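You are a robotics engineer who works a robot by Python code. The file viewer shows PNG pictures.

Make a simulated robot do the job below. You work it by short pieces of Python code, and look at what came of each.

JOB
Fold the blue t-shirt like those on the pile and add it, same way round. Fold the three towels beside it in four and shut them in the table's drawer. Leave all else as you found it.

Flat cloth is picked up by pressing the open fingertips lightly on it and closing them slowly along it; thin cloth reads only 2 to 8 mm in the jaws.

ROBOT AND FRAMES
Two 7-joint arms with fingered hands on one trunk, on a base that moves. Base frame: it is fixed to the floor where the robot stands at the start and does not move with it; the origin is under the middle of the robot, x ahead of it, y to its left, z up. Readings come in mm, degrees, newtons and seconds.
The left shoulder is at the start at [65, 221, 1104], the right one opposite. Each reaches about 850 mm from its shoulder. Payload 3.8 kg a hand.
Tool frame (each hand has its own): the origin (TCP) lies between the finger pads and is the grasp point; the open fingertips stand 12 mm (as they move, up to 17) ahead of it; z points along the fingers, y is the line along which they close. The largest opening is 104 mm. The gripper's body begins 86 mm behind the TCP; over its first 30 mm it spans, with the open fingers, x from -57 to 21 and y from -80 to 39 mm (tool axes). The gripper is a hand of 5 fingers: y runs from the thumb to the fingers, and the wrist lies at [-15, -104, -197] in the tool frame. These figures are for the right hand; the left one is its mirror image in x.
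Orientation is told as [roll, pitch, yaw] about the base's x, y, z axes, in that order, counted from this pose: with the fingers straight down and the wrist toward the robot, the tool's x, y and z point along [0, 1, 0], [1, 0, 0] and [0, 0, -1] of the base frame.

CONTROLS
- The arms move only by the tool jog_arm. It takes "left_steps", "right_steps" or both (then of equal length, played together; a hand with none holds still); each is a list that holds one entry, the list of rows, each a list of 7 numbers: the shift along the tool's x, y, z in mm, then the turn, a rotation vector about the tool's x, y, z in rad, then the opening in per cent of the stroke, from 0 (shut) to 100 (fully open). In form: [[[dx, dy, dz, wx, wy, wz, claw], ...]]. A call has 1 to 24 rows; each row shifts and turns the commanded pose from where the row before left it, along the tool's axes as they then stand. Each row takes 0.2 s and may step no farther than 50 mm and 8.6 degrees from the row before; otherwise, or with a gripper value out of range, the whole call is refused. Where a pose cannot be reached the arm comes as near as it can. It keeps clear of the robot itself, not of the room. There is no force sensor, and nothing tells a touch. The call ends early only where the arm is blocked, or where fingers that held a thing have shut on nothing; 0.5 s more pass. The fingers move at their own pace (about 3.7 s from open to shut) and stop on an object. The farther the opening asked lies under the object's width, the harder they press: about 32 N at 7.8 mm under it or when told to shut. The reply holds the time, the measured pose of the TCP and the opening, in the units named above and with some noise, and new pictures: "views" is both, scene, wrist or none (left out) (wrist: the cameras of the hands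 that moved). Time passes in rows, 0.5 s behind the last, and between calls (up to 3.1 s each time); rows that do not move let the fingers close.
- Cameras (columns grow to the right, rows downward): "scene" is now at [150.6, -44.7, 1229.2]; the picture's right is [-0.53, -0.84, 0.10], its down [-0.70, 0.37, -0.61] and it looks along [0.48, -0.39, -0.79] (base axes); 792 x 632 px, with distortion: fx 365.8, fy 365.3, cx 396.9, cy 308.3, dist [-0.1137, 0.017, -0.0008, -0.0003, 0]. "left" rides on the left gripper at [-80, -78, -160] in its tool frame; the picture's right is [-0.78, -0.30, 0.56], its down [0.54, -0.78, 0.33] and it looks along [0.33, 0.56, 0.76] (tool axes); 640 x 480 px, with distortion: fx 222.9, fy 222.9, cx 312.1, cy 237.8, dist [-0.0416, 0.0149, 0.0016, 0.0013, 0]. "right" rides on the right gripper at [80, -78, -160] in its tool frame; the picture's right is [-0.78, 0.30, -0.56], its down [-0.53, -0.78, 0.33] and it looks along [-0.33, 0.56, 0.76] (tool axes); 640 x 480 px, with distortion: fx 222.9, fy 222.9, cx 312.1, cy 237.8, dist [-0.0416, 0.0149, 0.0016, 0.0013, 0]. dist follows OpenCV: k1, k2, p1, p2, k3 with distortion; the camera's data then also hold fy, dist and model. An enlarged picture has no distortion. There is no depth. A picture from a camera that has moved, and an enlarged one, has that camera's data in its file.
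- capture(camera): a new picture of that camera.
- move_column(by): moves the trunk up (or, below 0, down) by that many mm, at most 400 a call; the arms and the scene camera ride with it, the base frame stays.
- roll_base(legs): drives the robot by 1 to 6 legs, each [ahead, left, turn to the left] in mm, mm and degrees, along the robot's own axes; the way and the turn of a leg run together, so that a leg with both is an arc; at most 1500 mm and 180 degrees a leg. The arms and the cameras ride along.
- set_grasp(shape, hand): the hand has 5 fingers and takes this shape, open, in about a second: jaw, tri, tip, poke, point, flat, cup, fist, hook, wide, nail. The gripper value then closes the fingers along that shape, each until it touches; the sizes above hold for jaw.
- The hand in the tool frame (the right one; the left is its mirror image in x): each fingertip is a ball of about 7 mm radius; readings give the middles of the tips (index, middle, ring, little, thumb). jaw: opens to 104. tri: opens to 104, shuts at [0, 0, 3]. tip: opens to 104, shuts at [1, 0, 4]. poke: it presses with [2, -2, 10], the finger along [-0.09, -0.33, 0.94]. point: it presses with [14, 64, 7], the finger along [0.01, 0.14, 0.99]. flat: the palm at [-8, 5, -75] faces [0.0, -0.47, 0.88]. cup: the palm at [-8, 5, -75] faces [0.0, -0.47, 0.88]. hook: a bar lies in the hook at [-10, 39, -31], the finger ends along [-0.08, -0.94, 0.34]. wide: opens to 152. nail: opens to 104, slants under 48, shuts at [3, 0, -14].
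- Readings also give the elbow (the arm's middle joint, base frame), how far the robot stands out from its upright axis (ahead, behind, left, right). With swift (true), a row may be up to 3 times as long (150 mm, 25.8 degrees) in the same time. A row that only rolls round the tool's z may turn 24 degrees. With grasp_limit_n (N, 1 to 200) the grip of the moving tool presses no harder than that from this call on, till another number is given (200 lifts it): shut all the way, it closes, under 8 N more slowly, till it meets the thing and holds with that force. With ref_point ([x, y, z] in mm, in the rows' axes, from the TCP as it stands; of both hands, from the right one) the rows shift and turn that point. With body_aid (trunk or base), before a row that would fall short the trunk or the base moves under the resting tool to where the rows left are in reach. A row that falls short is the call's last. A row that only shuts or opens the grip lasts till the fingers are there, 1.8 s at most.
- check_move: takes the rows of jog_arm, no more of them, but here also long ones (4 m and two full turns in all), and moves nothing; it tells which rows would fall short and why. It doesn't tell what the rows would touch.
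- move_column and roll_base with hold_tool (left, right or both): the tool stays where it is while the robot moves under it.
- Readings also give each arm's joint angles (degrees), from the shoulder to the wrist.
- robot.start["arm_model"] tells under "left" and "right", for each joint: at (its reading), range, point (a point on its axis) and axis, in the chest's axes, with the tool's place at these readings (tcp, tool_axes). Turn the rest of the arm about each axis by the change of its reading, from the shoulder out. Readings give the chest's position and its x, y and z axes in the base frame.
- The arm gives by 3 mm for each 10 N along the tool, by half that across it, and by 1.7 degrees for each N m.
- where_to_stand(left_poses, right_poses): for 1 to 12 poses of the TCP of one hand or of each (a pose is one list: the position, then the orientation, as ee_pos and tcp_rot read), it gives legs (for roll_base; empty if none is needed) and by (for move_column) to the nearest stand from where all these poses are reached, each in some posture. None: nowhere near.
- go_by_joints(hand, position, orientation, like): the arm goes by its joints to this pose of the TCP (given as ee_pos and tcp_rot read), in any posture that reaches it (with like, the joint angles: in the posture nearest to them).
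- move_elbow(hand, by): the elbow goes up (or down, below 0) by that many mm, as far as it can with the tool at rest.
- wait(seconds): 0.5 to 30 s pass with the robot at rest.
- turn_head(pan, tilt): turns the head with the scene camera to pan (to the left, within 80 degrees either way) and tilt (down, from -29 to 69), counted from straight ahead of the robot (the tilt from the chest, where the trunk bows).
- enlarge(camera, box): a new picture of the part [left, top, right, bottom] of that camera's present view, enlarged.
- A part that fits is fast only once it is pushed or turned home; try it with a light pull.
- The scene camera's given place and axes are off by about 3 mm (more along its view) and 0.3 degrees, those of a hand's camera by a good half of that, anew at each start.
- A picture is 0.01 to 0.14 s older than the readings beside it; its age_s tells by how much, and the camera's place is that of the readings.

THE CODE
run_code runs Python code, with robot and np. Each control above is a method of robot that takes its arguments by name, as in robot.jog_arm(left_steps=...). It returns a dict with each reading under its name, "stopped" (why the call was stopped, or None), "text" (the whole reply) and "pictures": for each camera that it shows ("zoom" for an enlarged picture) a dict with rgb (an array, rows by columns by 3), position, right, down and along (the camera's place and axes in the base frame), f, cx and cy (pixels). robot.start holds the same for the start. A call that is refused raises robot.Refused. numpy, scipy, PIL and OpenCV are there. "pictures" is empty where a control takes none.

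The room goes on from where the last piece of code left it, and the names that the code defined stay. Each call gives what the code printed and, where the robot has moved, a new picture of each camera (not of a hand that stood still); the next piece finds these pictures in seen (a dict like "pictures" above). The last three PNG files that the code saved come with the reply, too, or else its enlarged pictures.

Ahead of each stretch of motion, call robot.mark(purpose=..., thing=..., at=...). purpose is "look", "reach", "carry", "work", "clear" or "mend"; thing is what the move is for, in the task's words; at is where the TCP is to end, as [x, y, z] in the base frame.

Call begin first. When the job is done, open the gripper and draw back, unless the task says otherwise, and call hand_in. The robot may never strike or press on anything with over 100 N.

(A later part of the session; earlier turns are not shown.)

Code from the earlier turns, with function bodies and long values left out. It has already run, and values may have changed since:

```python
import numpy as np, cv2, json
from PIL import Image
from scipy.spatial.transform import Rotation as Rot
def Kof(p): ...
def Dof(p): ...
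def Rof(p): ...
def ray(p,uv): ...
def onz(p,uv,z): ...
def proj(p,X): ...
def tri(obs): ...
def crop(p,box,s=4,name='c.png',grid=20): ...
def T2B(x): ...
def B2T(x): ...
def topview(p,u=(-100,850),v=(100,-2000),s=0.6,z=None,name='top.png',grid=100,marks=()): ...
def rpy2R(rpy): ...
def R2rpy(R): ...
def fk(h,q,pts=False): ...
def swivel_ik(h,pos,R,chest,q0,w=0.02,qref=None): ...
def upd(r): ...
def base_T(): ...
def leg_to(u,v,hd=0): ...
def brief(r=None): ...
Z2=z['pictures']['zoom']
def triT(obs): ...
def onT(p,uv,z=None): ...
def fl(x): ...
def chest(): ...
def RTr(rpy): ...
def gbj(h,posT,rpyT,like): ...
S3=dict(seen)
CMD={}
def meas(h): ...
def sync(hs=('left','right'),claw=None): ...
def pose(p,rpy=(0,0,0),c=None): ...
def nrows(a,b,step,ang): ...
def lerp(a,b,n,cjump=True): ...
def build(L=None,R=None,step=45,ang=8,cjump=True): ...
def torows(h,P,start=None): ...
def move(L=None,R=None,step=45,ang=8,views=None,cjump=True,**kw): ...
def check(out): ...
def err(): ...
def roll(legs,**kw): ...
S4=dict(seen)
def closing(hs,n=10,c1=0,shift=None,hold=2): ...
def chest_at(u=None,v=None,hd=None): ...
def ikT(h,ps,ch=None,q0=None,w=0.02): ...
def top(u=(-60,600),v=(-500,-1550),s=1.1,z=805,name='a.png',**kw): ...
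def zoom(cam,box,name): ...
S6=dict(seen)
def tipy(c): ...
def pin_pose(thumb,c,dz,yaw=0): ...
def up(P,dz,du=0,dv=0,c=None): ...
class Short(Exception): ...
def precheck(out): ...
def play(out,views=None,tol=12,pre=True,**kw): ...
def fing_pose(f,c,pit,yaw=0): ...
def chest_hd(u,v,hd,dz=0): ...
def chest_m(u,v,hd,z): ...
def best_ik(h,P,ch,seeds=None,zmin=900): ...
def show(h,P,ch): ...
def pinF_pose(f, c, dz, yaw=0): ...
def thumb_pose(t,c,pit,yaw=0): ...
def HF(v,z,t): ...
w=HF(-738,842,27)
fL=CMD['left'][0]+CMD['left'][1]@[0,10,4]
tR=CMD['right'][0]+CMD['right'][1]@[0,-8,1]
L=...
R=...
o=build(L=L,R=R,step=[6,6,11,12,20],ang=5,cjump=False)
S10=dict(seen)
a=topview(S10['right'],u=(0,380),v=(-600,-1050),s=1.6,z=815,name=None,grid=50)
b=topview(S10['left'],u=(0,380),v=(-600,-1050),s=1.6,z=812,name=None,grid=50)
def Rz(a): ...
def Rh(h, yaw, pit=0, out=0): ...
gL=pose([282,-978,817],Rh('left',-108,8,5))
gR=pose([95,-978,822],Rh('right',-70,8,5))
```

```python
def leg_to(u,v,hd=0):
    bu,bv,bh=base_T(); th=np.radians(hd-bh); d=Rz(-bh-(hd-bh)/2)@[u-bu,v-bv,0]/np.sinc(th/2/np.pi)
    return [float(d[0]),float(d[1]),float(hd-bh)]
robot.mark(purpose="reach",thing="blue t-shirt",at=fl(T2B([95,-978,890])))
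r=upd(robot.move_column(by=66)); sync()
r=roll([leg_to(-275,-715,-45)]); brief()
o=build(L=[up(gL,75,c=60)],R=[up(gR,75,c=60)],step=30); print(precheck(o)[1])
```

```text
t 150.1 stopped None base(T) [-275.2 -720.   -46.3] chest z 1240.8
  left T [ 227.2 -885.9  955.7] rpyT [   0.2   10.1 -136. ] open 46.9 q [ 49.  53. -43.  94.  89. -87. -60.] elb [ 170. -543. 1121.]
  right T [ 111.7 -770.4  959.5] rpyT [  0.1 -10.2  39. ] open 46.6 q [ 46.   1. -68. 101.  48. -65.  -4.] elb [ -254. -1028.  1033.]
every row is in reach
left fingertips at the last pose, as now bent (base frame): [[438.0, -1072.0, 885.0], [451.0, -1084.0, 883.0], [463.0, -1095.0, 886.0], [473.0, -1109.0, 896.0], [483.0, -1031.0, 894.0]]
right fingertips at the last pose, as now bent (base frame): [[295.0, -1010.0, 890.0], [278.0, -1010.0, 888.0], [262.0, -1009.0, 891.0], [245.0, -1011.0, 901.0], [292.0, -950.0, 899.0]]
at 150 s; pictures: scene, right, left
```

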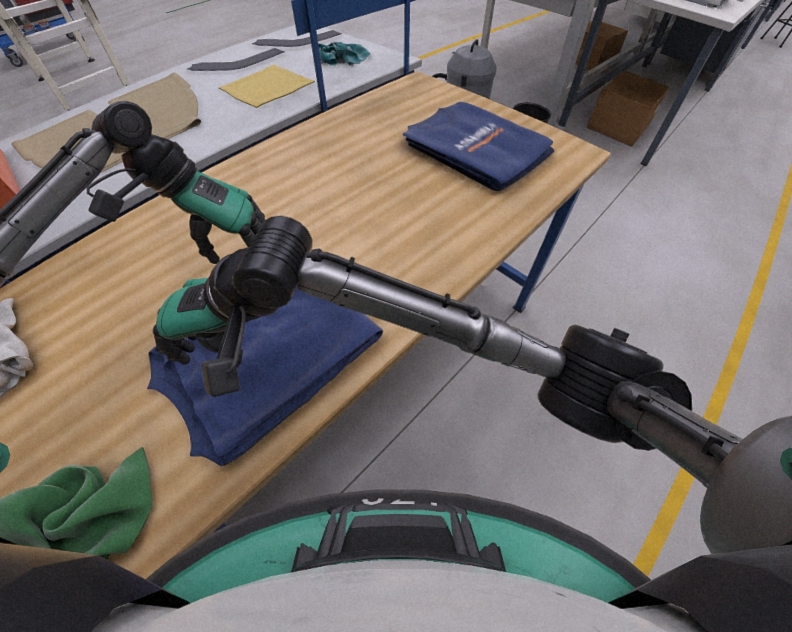

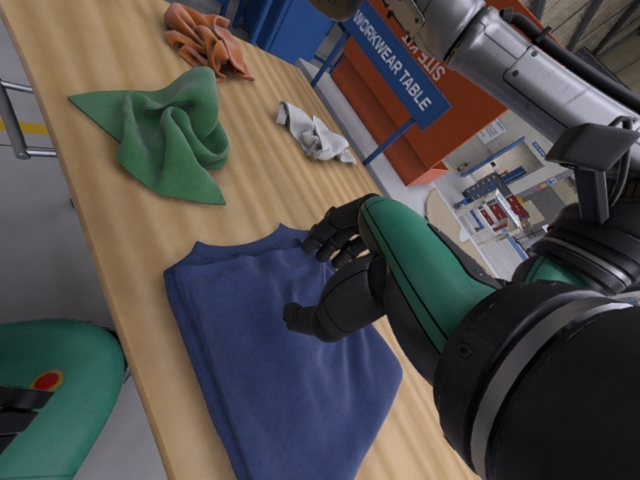

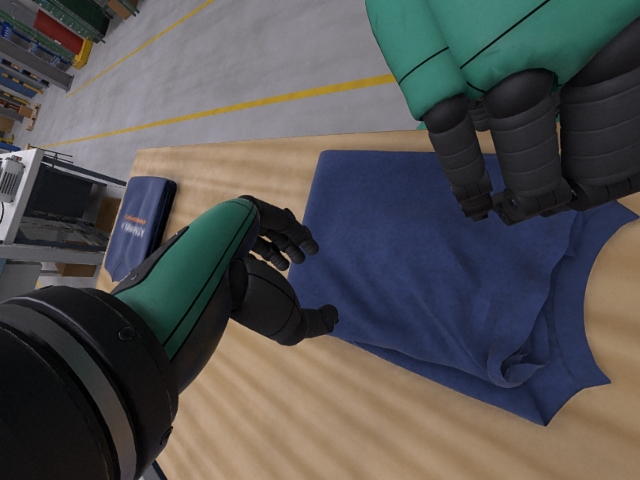

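```python
S11=dict(seen)
def hand_pts(h,P):
    s=1 if h=='right' else -1
    L=[((0,0,-10),25),((-17,10,-50),42),((-17,-20,-100),48),((-15,-60,-145),42),((-15,-104,-197),48),((80,-78,-160),30),((88,-92,-180),28),((35,-85,-165),18)]
    return [(P[0]+P[1]@[s*a[0],a[1],a[2]],rr) for a,rr in L]
def gap(PL,PR): return min(np.linalg.norm(a-b)-ra-rb for a,ra in hand_pts('left',PL) for b,rb in hand_pts('right',PR))
def gaps(o):
    n=len(next(iter(o.values()))); return [round(gap(o['left'][i] if 'left' in o else CMD['left'],o['right'][i] if 'right' in o else CMD['right'])) for i in range(n)]
print(gap(CMD['left'],CMD['right']),gaps(o))
print([onT(S11['left'],uv,818) for uv in ((322,151),(304,222),(288,280))], triT([(S11['left'],(322,151)),(S11['scene'],(382,333))]),[onT(S11['right'],uv,820) for uv in ((402,372),(355,478))])
r=play(o); err()
```

```text
56.64385441930915 [62, 68, 73, 74, 76, 79, 83, 88, 94, 91, 77, 63, 50, 37]
[array([   29.6, -1013.8,   818. ]), array([  159.5, -1011. ,   818. ]), array([  260.8, -1011.7,   818. ])] (array([   35.3, -1004.9,   827.9]), array([1.6, 1.6])) [array([  337.3, -1001.2,   820. ]), array([  150.3, -1010.9,   820. ])]
  left meas-cmd [0.5 1.3 0.5] deg [ 0.1 -0.3 -0.2] open 61.2 tips [[-6.2, 37.9, 4.0], [10.4, 38.1, 3.4], [28.3, 38.9, -0.1], [42.8, 40.9, -11.4], [0.5, -39.5, 2.9]]
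  right meas-cmd [-0.4  1.   0. ] deg [-0.1 -0.1 -0. ] open 61.2 tips [[6.1, 38.0, 4.1], [-10.3, 37.8, 4.0], [-26.8, 39.5, 0.2], [-42.5, 40.8, -12.4], [-0.2, -39.2, 2.9]]
at 153 s; pictures: scene, right, left
```

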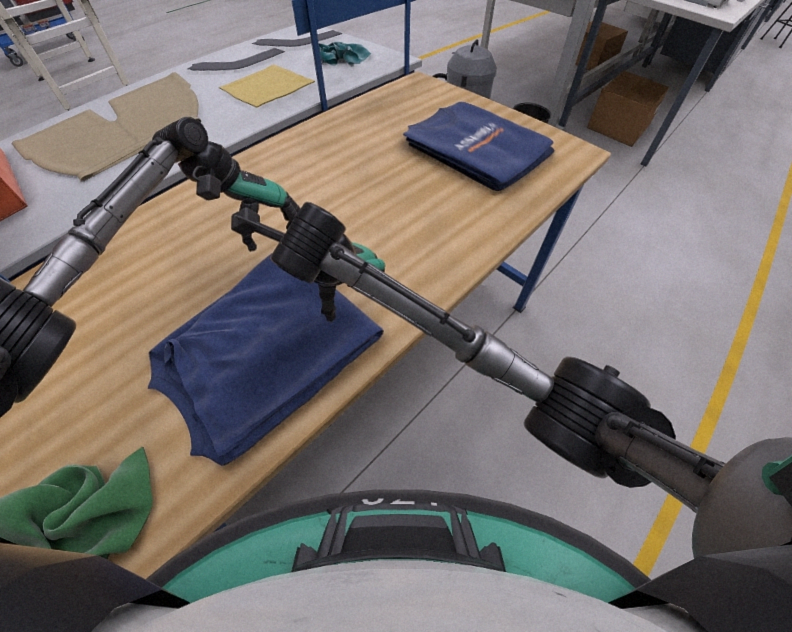

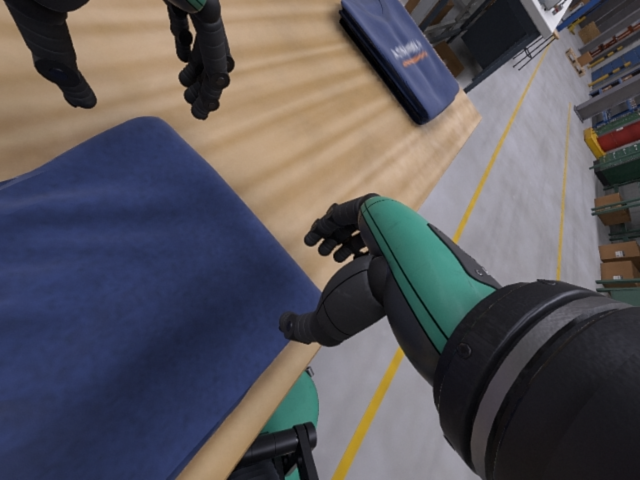

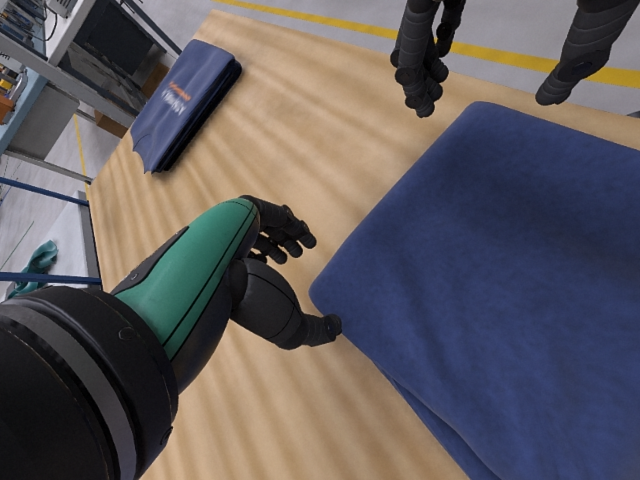

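```python
S12=dict(seen)
print(triT([(S12['left'],(309,291)),(S12['right'],(152,116))]), triT([(S12['left'],(474,102)),(S12['scene'],(382,332))]))
for z in (815,825):
    print(z,[onT(S12['left'],uv,z) for uv in ((318,272),(380,203),(425,153))],[onT(S12['right'],uv,z) for uv in ((170,126),(240,200),(318,290))])
topview(S12['scene'],u=(-20,400),v=(-600,-1100),s=2,z=815,name='a.png',grid=50);
```

```text
(array([ 304.5, -985.1,  860.7]), array([1.2, 1.2])) (array([   37.7, -1007.2,   825.3]), array([2.5, 2.5]))
815 [array([  295.3, -1012.9,   815. ]), array([  182.6, -1014.8,   815. ]), array([  105.3, -1016. ,   815. ])] [array([  321.2, -1009.6,   815. ]), array([  203.2, -1014.4,   815. ]), array([   54.4, -1012.8,   815. ])]
825 [array([  292.9, -1008.6,   825. ]), array([  184.7, -1010.5,   825. ]), array([  110.5, -1011.6,   825. ])] [array([  314.1, -1005.5,   825. ]), array([  200.6, -1010.2,   825. ]), array([   57.6, -1008.6,   825. ])]
at 153 s; pictures: a.png
```

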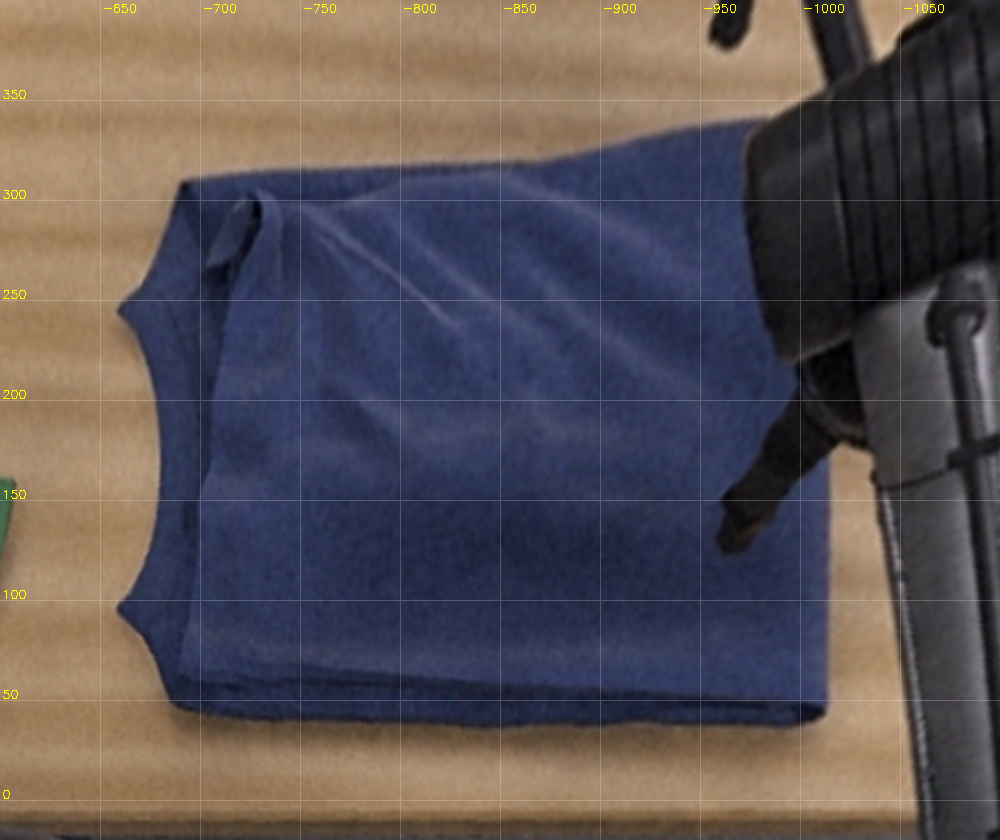

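```python
gL=pose([280,-985,816],Rh('left',-108,7,5),60); gR=pose([90,-986,820],Rh('right',-70,7,5),60)
robot.mark(purpose="reach",thing="blue t-shirt",at=fl(T2B(gR[0])))
r=move(L=[up(gL,28,0,-3),gL],R=[up(gR,28,0,-3),gR],step=[20,7]); err()
```

```text
left meas-cmd [0.1 0.5 1.7] deg [-0.  -0.1 -0.1] open 61.2 tips [[-6.2, 37.9, 4.0], [10.4, 38.1, 3.4], [28.3, 38.9, -0.1], [42.8, 40.9, -11.4], [0.5, -39.5, 2.9]]
  right meas-cmd [-0.2  1.3  0.5] deg [0.1 0.1 0.1] open 60.9 tips [[6.2, 39.1, 4.1], [-10.3, 37.8, 4.0], [-26.8, 39.5, 0.2], [-42.6, 37.9, -10.3], [-0.2, -39.2, 2.9]]
at 156 s; pictures: scene, right, left
```

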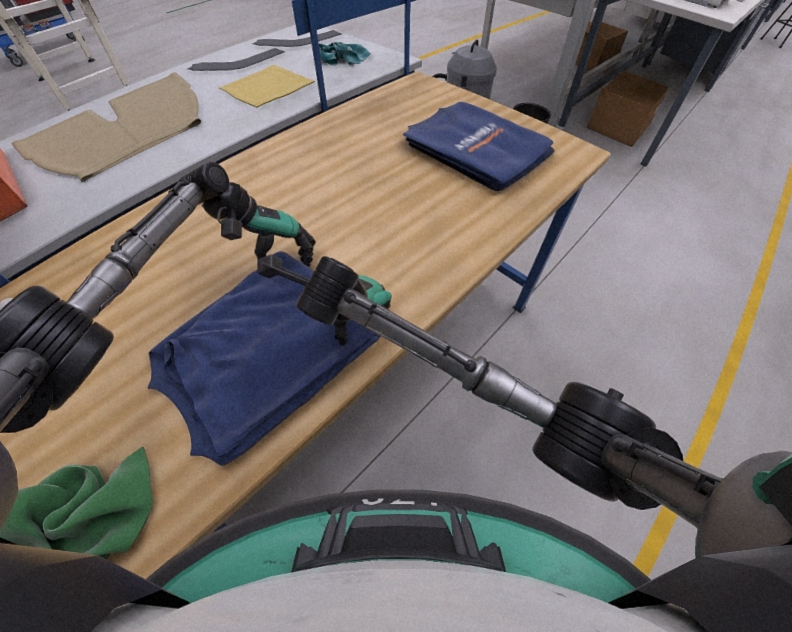

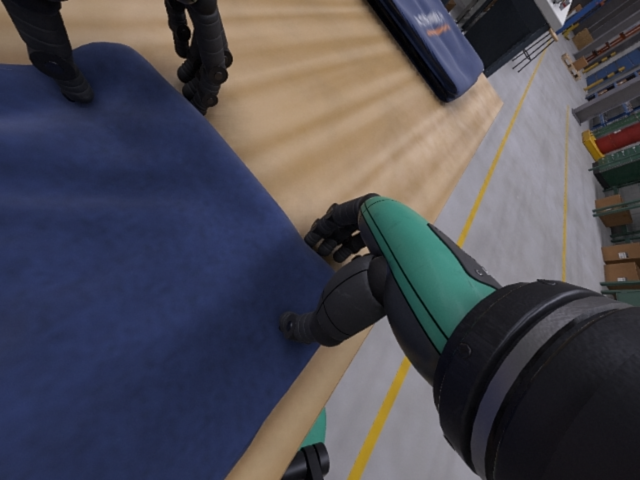

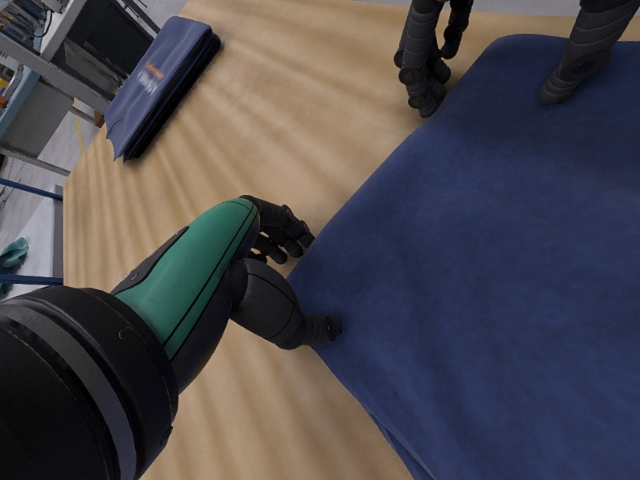

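```python
def scoop(h,yaw,out,pit0,c0,dz=0,n=12,dmin=38,hold=3):
    P=CMD[h]; t=P[0]+P[1]@[0,-tipy(c0),3.0]+[0,0,dz]; H=2*tipy(c0)*np.sin(np.radians(pit0)); res=[]
    for c in np.linspace(c0,0,n+1)[1:]:
        d=max(2*tipy(c),dmin); R=Rh(h,yaw,np.degrees(np.arcsin(H/d)),out)
        res.append((t-R@[0,-d/2,3.0],R,c))
    return res+[res[-1]]*hold
robot.mark(purpose="carry",thing="blue t-shirt",at=fl(T2B([90,-950,880])))
o={'left':scoop('left',-108,5,7,60,-0.5),'right':scoop('right',-70,5,7,60,-1.5)}
r=play(o,grasp_limit_n=15); err()
a=CMD['left']; b=CMD['right']; print(a[0],b[0])
r=move(L=[up(a,20,0,2),pose(a[0]+[0,12,60],Rh('left',-108,10,5))],R=[up(b,20,0,2),pose(b[0]+[0,12,60],Rh('right',-70,10,5))],step=[7,14]); err()
```

```text
left meas-cmd [-0.1  1.1  1.5] deg [ 0.1 -0.1 -0.1] open 14.6 tips [[-6.9, 15.1, 3.8], [11.5, 13.3, 2.9], [27.5, 10.9, 0.0], [43.4, 12.4, -11.9], [-2.0, -8.4, 1.0]]
  right meas-cmd [0.3 0.7 1.4] deg [ 0.  -0.1  0.1] open 16.3 tips [[5.8, 16.5, 2.9], [-10.9, 13.6, 2.9], [-28.9, 12.5, 0.3], [-43.3, 12.2, -12.5], [0.9, -7.9, 0.6]]
[ 286.  -966.5  815.4] [  83.4 -967.7  818.4]
  left meas-cmd [-0.2  1.3  1.1] deg [ 0.  -0.2 -0.1] open 13.9 tips [[-6.7, 15.0, 4.1], [11.2, 13.0, 3.8], [26.8, 9.7, 0.4], [42.4, 10.7, -12.7], [-2.0, -8.4, 1.0]]
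  right meas-cmd [0.3 1.5 0.2] deg [0.2 0.2 0.1] open 14.3 tips [[6.4, 14.8, 3.7], [-10.9, 13.6, 2.9], [-28.1, 12.3, 0.9], [-42.4, 11.4, -12.7], [0.9, -7.9, 0.6]]
at 162 s; pictures: scene, right, left
```

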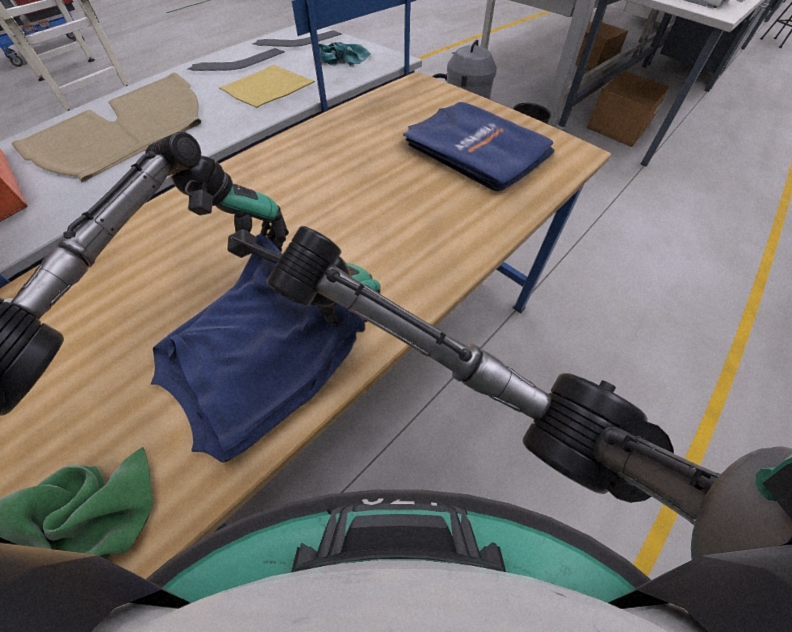

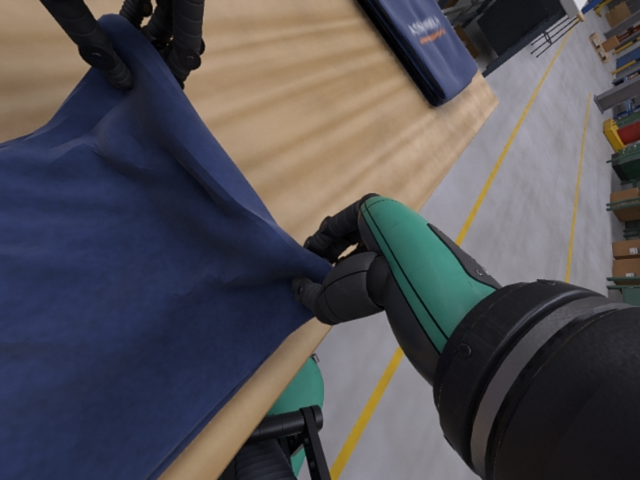

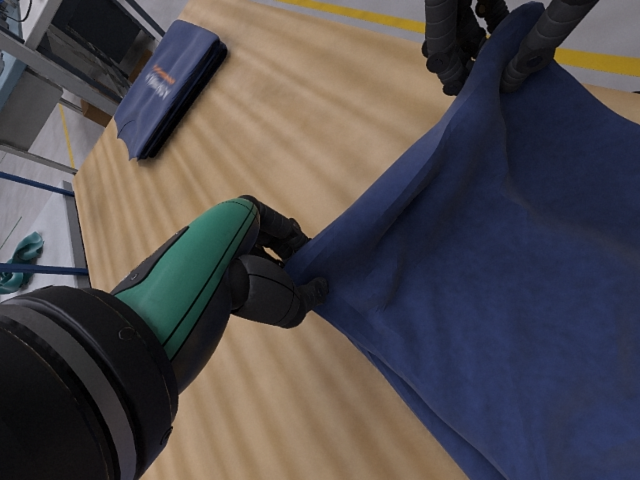

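```python
HS=101.3
def PK(c,psi,pit):
    c=np.array(c,float); d=Rz(psi)@[HS,0.6,0]
    return pose(c+d+[0,0,-1.5],Rh('left',-108+psi,pit,5)),pose(c-d+[0,0,1.5],Rh('right',-70+psi,pit,5))
W=[PK([185,-935,980],0,0),PK([182,-940,1100],3,-10),PK([165,-1010,1185],20,-14),PK([112,-1125,1215],43.7,-14)]
o=build(L=[w[0] for w in W],R=[w[1] for w in W],step=25,ang=5); print(len(o['left']),gaps(o)); print(precheck(o)[1][:400])
for w in W: show('left',w[0],chest_at()); show('right',w[1],chest_at())
```

```text
23 [53, 57, 61, 65, 69, 73, 76, 80, 84, 87, 87, 87, 88, 90, 91, 94, 92, 90, 90, 90, 90, 92, 94]
every row is in reach
left fingertips at the last pose, as now bent (base frame): [[337.0, -1101.0, 1215.0], [354.0, -1099.0, 1214.0], [370.0, -1095.0, 1214.0], [386.0, -1093.0, 1225.0], [340.0, -1078.0, 1212.0]]
right fingertips at the last pose, as now bent (base frame): [[168.0, -1166.0, 1217.0], [155.0, -1176.0, 1217.0], [141.0, -1185.0, 1217.0], [126.0, -1194.0, 1228.0], [149.0, -1152.0, 1214
   left [ 286. -934.  978.] [  -5.    0. -108.] margin 47 q [ 67.  55. -63.  78. 104. -68. -46.] elb [ 189. -557. 1169.]
   right [  84. -936.  982.] [  5.   0. -70.] margin 21 q [  99.    1. -104.  102.   60.  -94.  129.] elb [ -195. -1086.  1259.]
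   left [ 283. -934. 1098.] [  -5.  -10. -105.] margin 46 q [ 76.  62. -61.  85. 114. -69. -41.] elb [ 191. -529. 1205.]
   right [  81. -946. 1102.] [  5. -10. -67.] margin 21 q [ 121.    1. -103.  107.   72.  -94.  126.] elb [ -216. -1065.  1369.]
   left [ 260. -975. 1184.] [ -5. -14. -88.] margin 49 q [ 77.  59. -52.  95.  97. -66.  -9.] elb [ 194. -540. 1211.]
   right [   70. -1045.  1186.] [  5. -14. -50.] margin 27 q [114.  27. -90. 115.  60. -88.  94.] elb [ -313. -1150.  1336.]
   left [  185. -1055.  1214.] [ -5. -14. -64.] margin 39 q [ 95.  48. -69. 105.  68. -68.  41.] elb [ 198. -605. 1255.]
   right [   39. -1195.  1216.] [  5. -14. -26.] margin 40 q [ 95.  49. -69. 104.  71. -67.  38.] elb [ -413. -1185.  1258.]
at 162 s; pictures: scene
```

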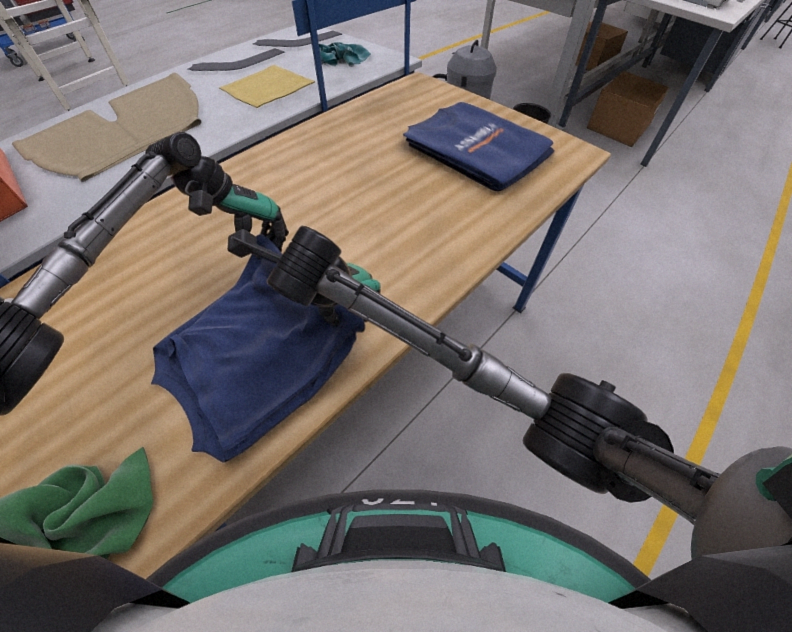

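```python
robot.mark(purpose="carry",thing="blue t-shirt",at=fl(T2B(W[-1][1][0])))
r=play(o); brief()
```

```text
t 167.0 stopped None base(T) [-275.1 -719.9  -46.3] chest z 1241.1
  left T [  184.8 -1053.4  1214.1] rpyT [ -4.9 -14.4 -64.3] open 13.6 q [ 74.  38. -43. 105.  55. -83.  34.] elb [ 187. -644. 1181.]
  right T [   39.4 -1194.   1217. ] rpyT [  5.2 -13.9 -26.3] open 14.3 q [102.  50. -78. 104.  74. -63.  40.] elb [ -420. -1182.  1279.]
at 167 s; pictures: scene, right, left
```

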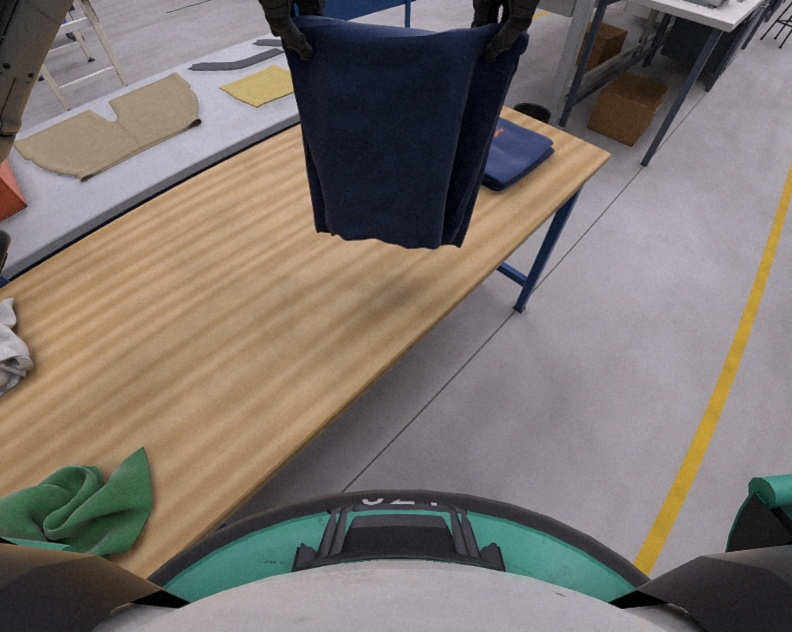

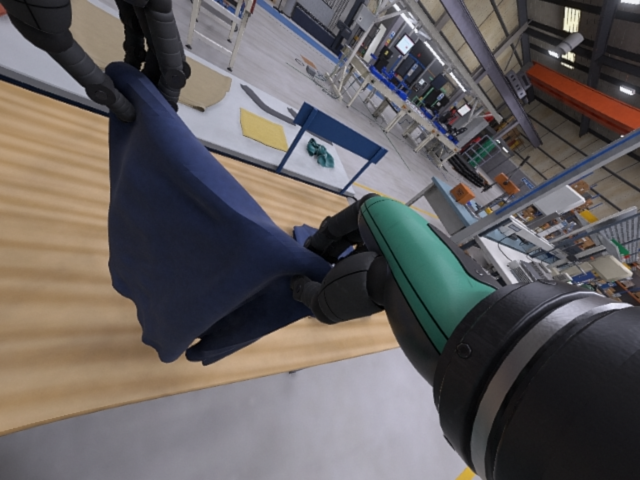

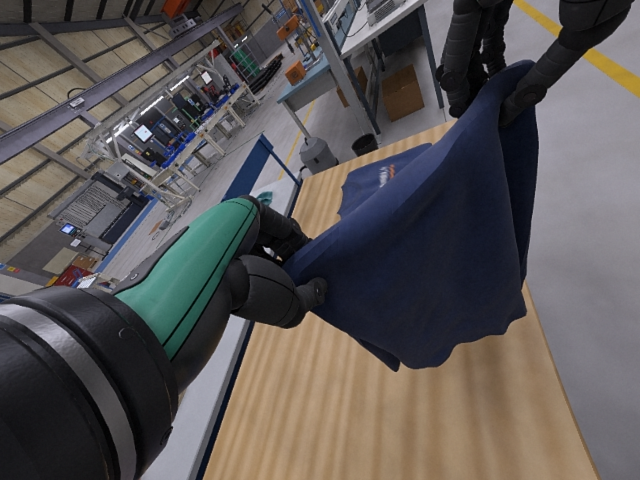

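```python
print('leg',onT(S3['scene'],(630,503),0),onT(S12['scene'],(520,310),0))
print('pile NL',triT([(S12['scene'],(498,184)),(Z2,(478,375)),(S6['scene'],(654,345))]))
print('pile NR',triT([(S12['scene'],(553,141)),(S6['scene'],(779,341)),(S4['scene'],(735,358))]))
print('pile FL',triT([(S12['scene'],(403,134)),(Z2,(45,181)),(S6['scene'],(597,219))]))
print('pile FR',triT([(S12['scene'],(462,102)),(S6['scene'],(702,221)),(S4['scene'],(660,269))]))
robot.mark(purpose="carry",thing="blue t-shirt",at=fl(T2B([300,-1709,1216])))
r=roll([leg_to(-265,-1608,0)]); brief()
```

```text
leg [   42.5 -1858.5     0. ] [   36.9 -1851.9     0. ]
pile NL (array([  133.4, -1501.9,   812.7]), array([3.9, 8.5, 5. ]))
pile NR (array([  125.9, -1747.1,   836.3]), array([0.9, 0.8, 1. ]))
pile FL (array([  443.2, -1487.2,   825.7]), array([2.6, 6.4, 4.9]))
pile FR (array([  430.8, -1731.2,   845.4]), array([2.9, 2.1, 1.5]))
t 172.5 stopped None base(T) [ -263.8 -1624.      0.4] chest z 1241.0
  left T [  292.4 -1517.6  1214.1] rpyT [ -5.  -13.9 -17.8] open 13.3 q [ 74.  38. -43. 105.  56. -83.  34.] elb [   -3. -1234.  1181.]
  right T [  295.1 -1720.1  1216.4] rpyT [  5.2 -13.9  20.2] open 12.9 q [102.  50. -78. 104.  74. -63.  40.] elb [  -30. -2045.  1279.]
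at 173 s; pictures: scene, right, left
```

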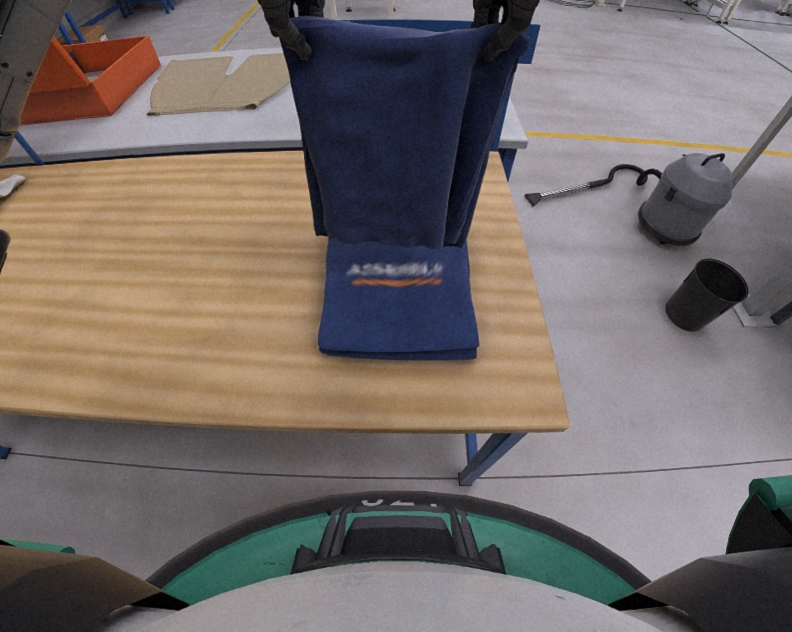

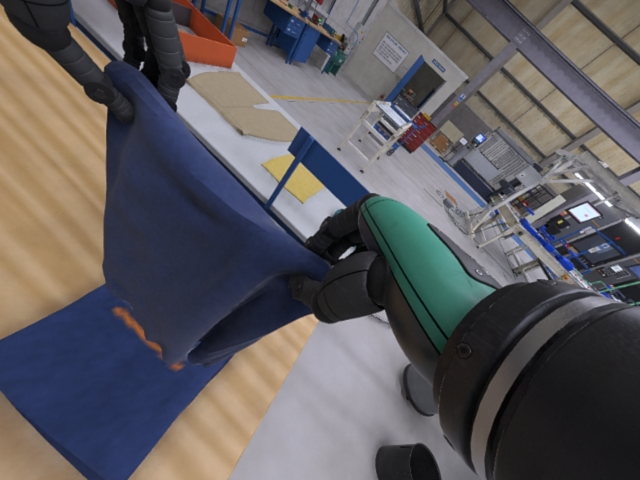

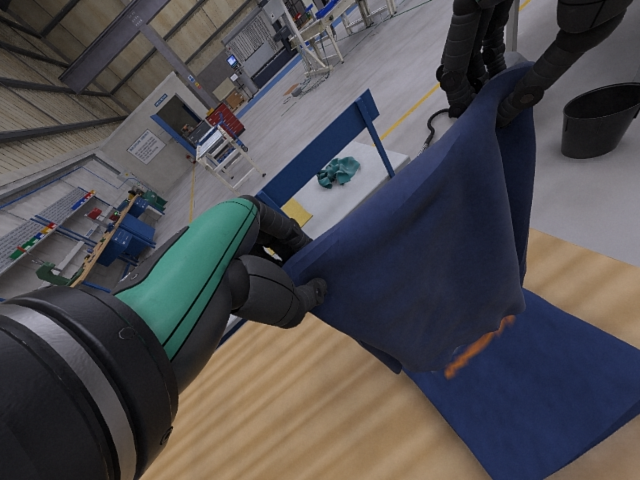

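```python
S13=dict(seen); p=S13['scene']
print('NL',triT([(p,(318,346)),(S6['scene'],(654,347)),(S12['scene'],(498,184))]),triT([(p,(318,346)),(S13['right'],(0,388))]))
print('NR',triT([(p,(479,343)),(S6['scene'],(779,341)),(S12['scene'],(553,141))]))
for uv in ((318,346),(400,351),(479,343),(327,245),(468,245)): print(onT(p,uv,838))
Zs=zoom('scene',[290,170,500,330],'z1.png'); Zr=zoom('right',[80,240,300,400],'z2.png'); Zl=zoom('left',[340,240,560,400],'z3.png')
```

```text
NL (array([  127.2, -1484.9,   827.1]), array([0.4, 1.4, 1.7])) (array([  117.2, -1512. ,   834.1]), array([24.7, 24.7]))
NR (array([  128.9, -1752.3,   833.9]), array([1.9, 1.5, 1.4]))
[  120.9 -1487.6   838. ]
[  113.3 -1621.7   838. ]
[  128.8 -1751.6   838. ]
[  349.5 -1475.2   838. ]
[  352.  -1756.4   838. ]
at 174 s; pictures: z1.png, z2.png, z3.png
```

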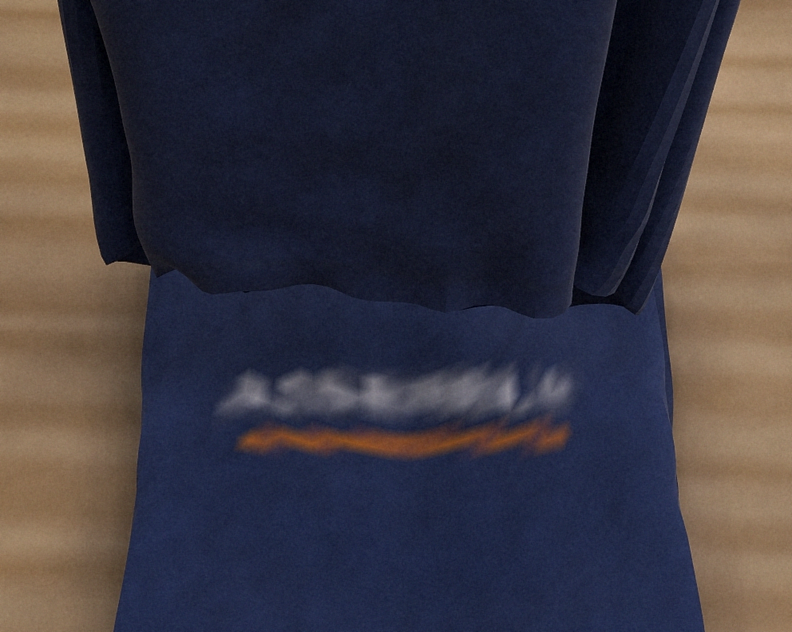

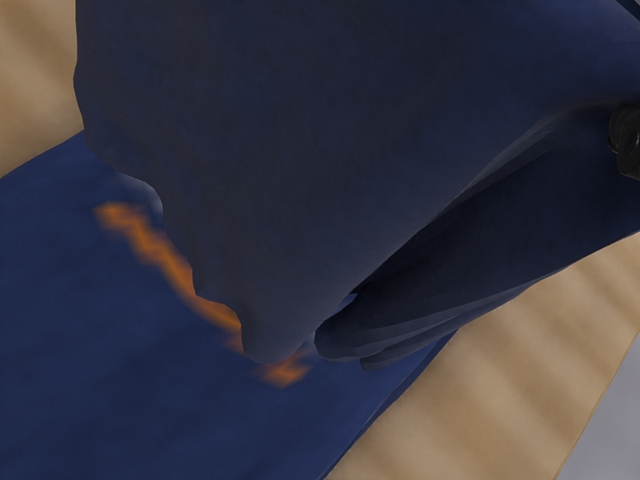

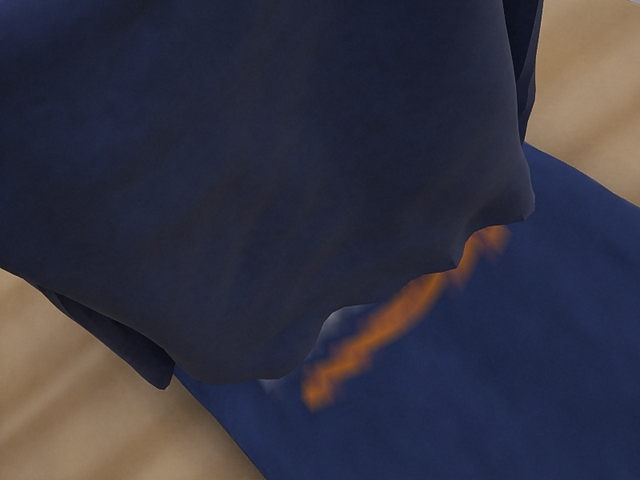

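```python
print('C left corner',triT([(Zs,(106,263)),(Zl,(164,389))]))
print('H pleat',triT([(Zs,(555,317)),(Zr,(266,363)),(Zl,(528,217))]))
print('H notch',triT([(Zs,(445,311)),(Zr,(197,294)),(Zl,(457,268))]))
print('C right corner',triT([(Zs,(637,314)),(Zr,(366,368))]))
print('H right corner',triT([(Zs,(595,296)),(Zr,(325,358))]))
print('H left',triT([(Zs,(158,277)),(Zl,(176,364))]))
for yw in (18,12,8,4):
    print(yw,gap(pose([400,-1618+105,1200],Rh('left',-yw,-14,8)),pose([400,-1618-105,1200],Rh('right',yw,-14,8))))
```

```text
C left corner (array([  277.5, -1483.3,   935.9]), array([1.5, 1.5]))
H pleat (array([  231.1, -1678. ,   951.4]), array([1. , 4.1, 3.9]))
H notch (array([  231. , -1632.6,   957.6]), array([2.2, 4.7, 3.4]))
C right corner (array([  271.4, -1720. ,   912.4]), array([2.5, 2.5]))
H right corner (array([  255.7, -1697.7,   939.3]), array([1.3, 1.3]))
H left (array([  289.2, -1498.7,   915.4]), array([2., 2.]))
18 113.79666661347528
12 87.11131619211574
8 68.69847553692762
4 49.001033687309246
at 174 s; pictures: none, as the robot has not moved
```

```python
def PL(u,z,pit,v=-1621,hs=105,yw=14,out=-2,dz=3.5):
    return pose([u,v+hs,z-dz],Rh('left',-yw,pit,out)),pose([u,v-hs,z+dz],Rh('right',yw,pit,out))
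w=PL(468,1182,-8); print(gap(*w))
robot.mark(purpose="carry",thing="blue t-shirt",at=fl(T2B(w[1][0])))
w0=PL(400,1205,-11)
r=move(L=[w0[0],w[0]],R=[w0[1],w[1]],step=[18,12]); err()
S14={'scene':robot.capture(camera='scene')['pictures']['scene']}
Zs=zoom('scene',[290,60,500,260],'z1.png')
```

```text
27.422649460984005
  left meas-cmd [ 0.2 -0.8 -0.1] deg [-0.4 -0.1 -0.3] open 13.3 tips [[-5.8, 14.2, 3.9], [11.2, 13.0, 3.8], [26.8, 9.7, 0.4], [42.4, 10.7, -12.7], [0.3, -7.8, 1.7]]
  right meas-cmd [ 0.3  2.5 -0.9] deg [0.1 0.2 0.3] open 12.9 tips [[6.4, 14.8, 3.7], [-11.1, 12.5, 3.1], [-27.4, 10.3, 1.0], [-42.6, 10.6, -12.0], [4.6, -6.5, 1.2]]
at 177 s; pictures: scene, right, left, z1.png
```

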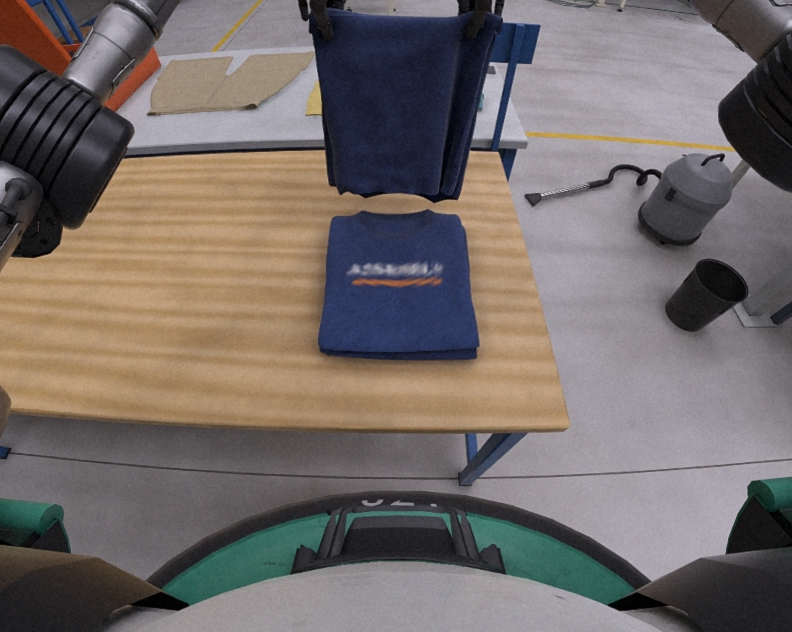

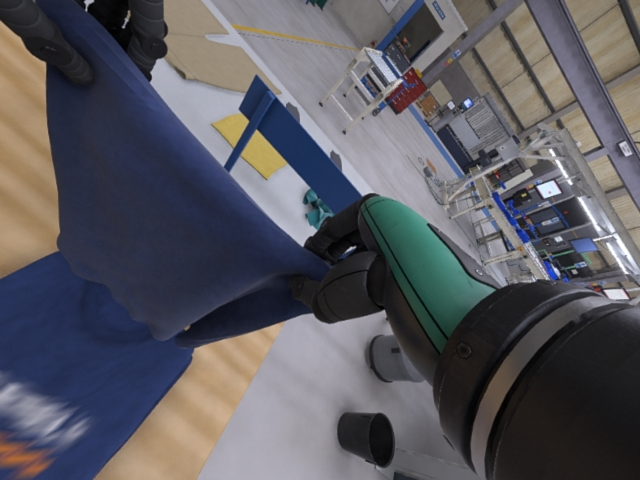

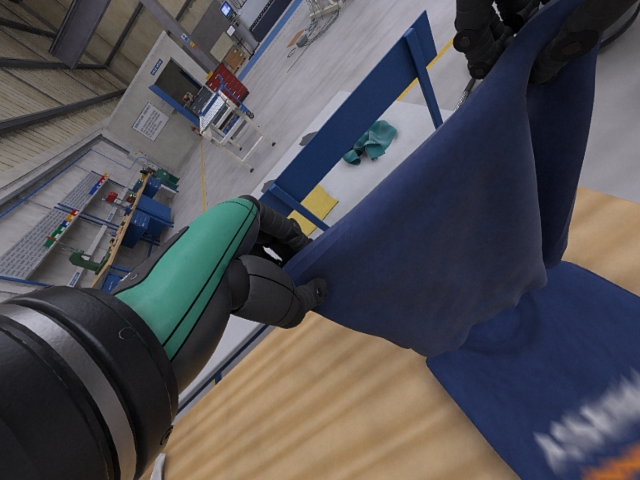

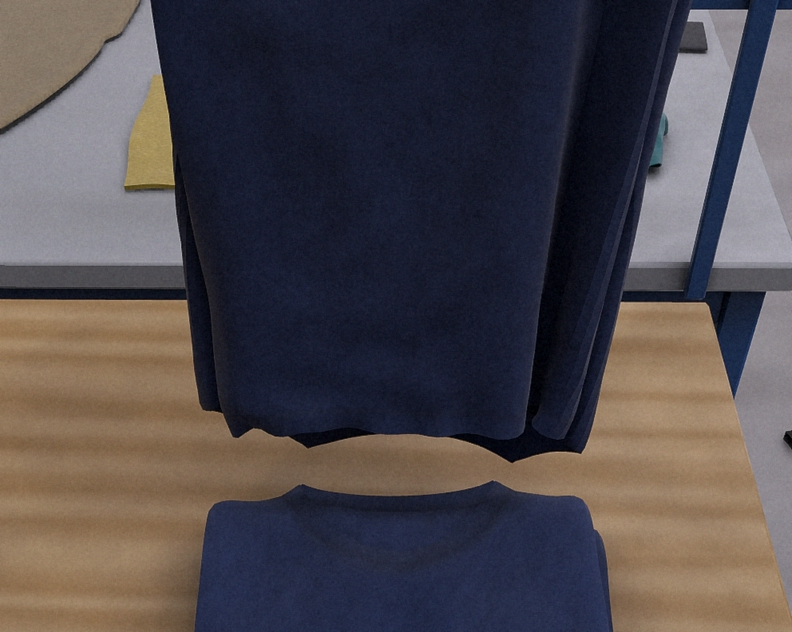

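```python
W=[PL(452,1165,-10,hs=103.5),PL(415,1128,-14,hs=103.5),PL(350,1068,-20,hs=103.5),PL(280,1000,-26,hs=103.5),PL(215,938,-30,hs=103.5),PL(165,893,-32,hs=103.5)]
robot.mark(purpose="carry",thing="blue t-shirt",at=fl(T2B(W[-1][1][0])))
o=build(L=[w[0] for w in W],R=[w[1] for w in W],step=[12,17,22,24,23,18]); print(len(o['left']),min(gaps(o)))
r=play(o); err()
p=top(u=(0,560),v=(-1380,-1900),s=1.6,z=858,grid=50)
```

```text
24 27
  left meas-cmd [-0.2  0.8  0. ] deg [ 0.1  0.1 -0.2] open 13.3 tips [[-5.8, 14.2, 3.9], [11.2, 13.0, 3.8], [26.8, 9.7, 0.4], [42.4, 10.7, -12.7], [-0.6, -7.6, 1.2]]
  right meas-cmd [-0.5  0.5  0.3] deg [ 0.1  0.1 -0. ] open 12.9 tips [[6.4, 14.8, 3.7], [-10.7, 13.8, 3.0], [-27.4, 10.3, 1.0], [-42.6, 10.6, -12.0], [3.2, -6.4, 0.7]]
at 183 s; pictures: scene, right, left, a.png
```

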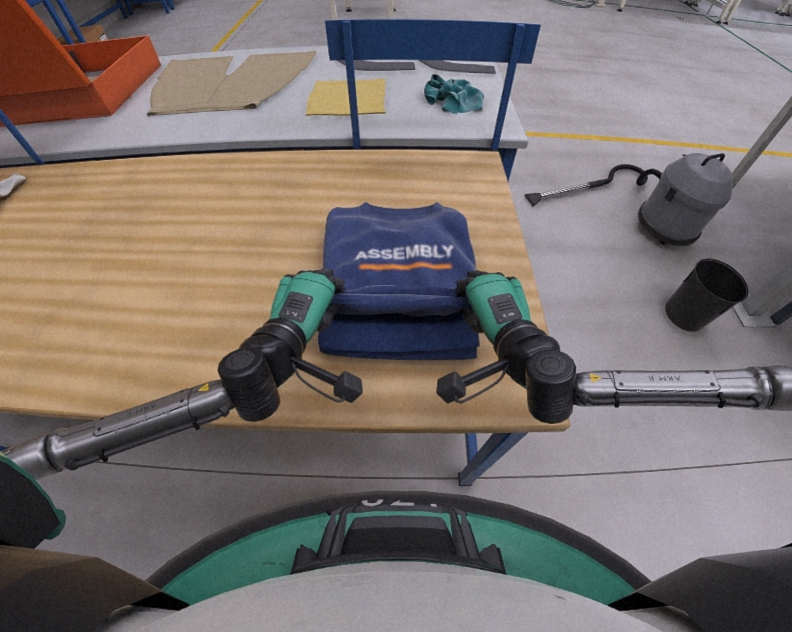

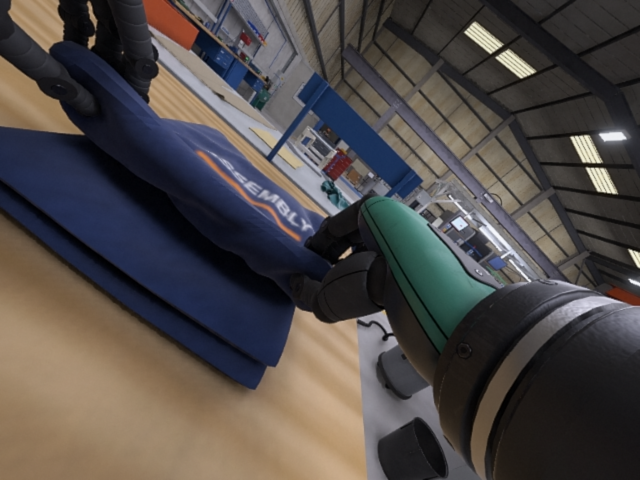

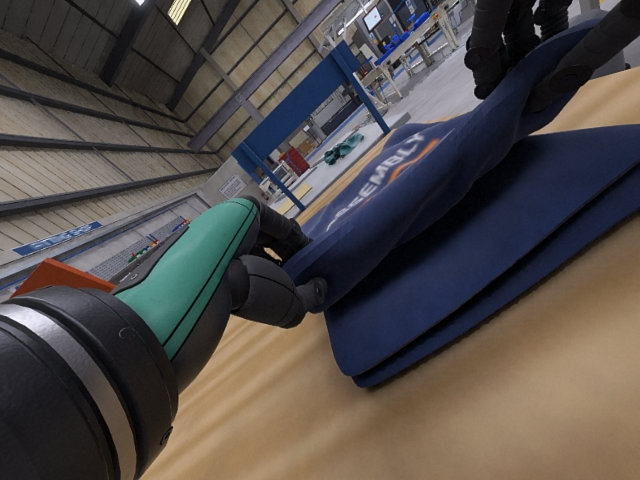

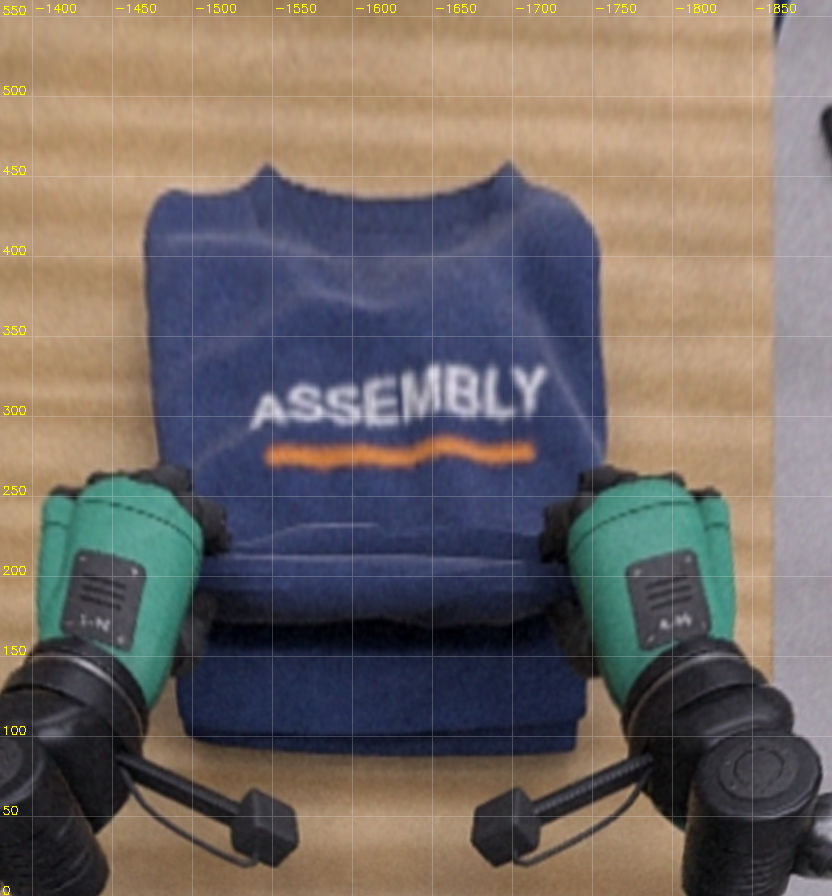

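```python
w=PL(143,868,-33,hs=103.5,dz=2.5)
robot.mark(purpose="carry",thing="blue t-shirt",at=fl(T2B(w[1][0])))
r=move(L=[w[0]],R=[w[1]],step=9)
robot.mark(purpose="clear",thing="blue t-shirt",at=fl(T2B([60,-1760,930])))
def rel(h,sg):
    P=CMD[h]; t=P[0]+P[1]@[0,-9,2]; out=[]
    for c,d,pit in ((42,[0,0,-1],-33),(46,[-35,0,-2],-30),(50,[-75,sg*8,2],-22),(55,[-85,sg*40,60],-5)):
        R=Rh(h,-sg*14,pit,-2); out.append((t+d-R@[0,-tipy(c),3],R,c))
    return out
o=build(L=rel('left',1),R=rel('right',-1),step=[3,9,14,25],ang=6); print(len(o['left']),min(gaps(o)))
r=play(o); brief()
p=top(u=(0,560),v=(-1380,-1900),s=1.6,z=860,grid=50)
```

```text
17 40
right hand would fall short: row 16, 17 (row 16: joint 4 at its end (1 is at the shoulder); short by 6.0 mm and 1.0 degrees; the last pose is in reach with the trunk moved by 50.0 mm; with body_aid the robot looks for a place from which the rows are in reach)
left fingertips at the last pose, as now bent (base frame): [[90.0, -1456.0, 922.0], [100.0, -1442.0, 924.0], [107.0, -1427.0, 926.0], [116.0, -1415.0, 939.0], [76.0, -1438.0, 923.0]]
right fingertips at the last pose, as now bent (base frame): [[-9.0, -1691.0, 928.0], [-14.0, -1707.0, 929.0], [-20.0, -1722.0, 931.0], [-22.0, -1736.0, 945.0], [-31.0, -1689.0, 929.0]]
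Traceback (most recent call last):
  File "code73", line 12, in <module>
    r=play(o); brief()
  File "code33", line 11, in play
    if not ok: print(t); raise Short('precheck')
                         ^^^^^^^^^^^^^^^^^^^^^^^
Short: precheck
at 184 s; pictures: scene, right, left
```

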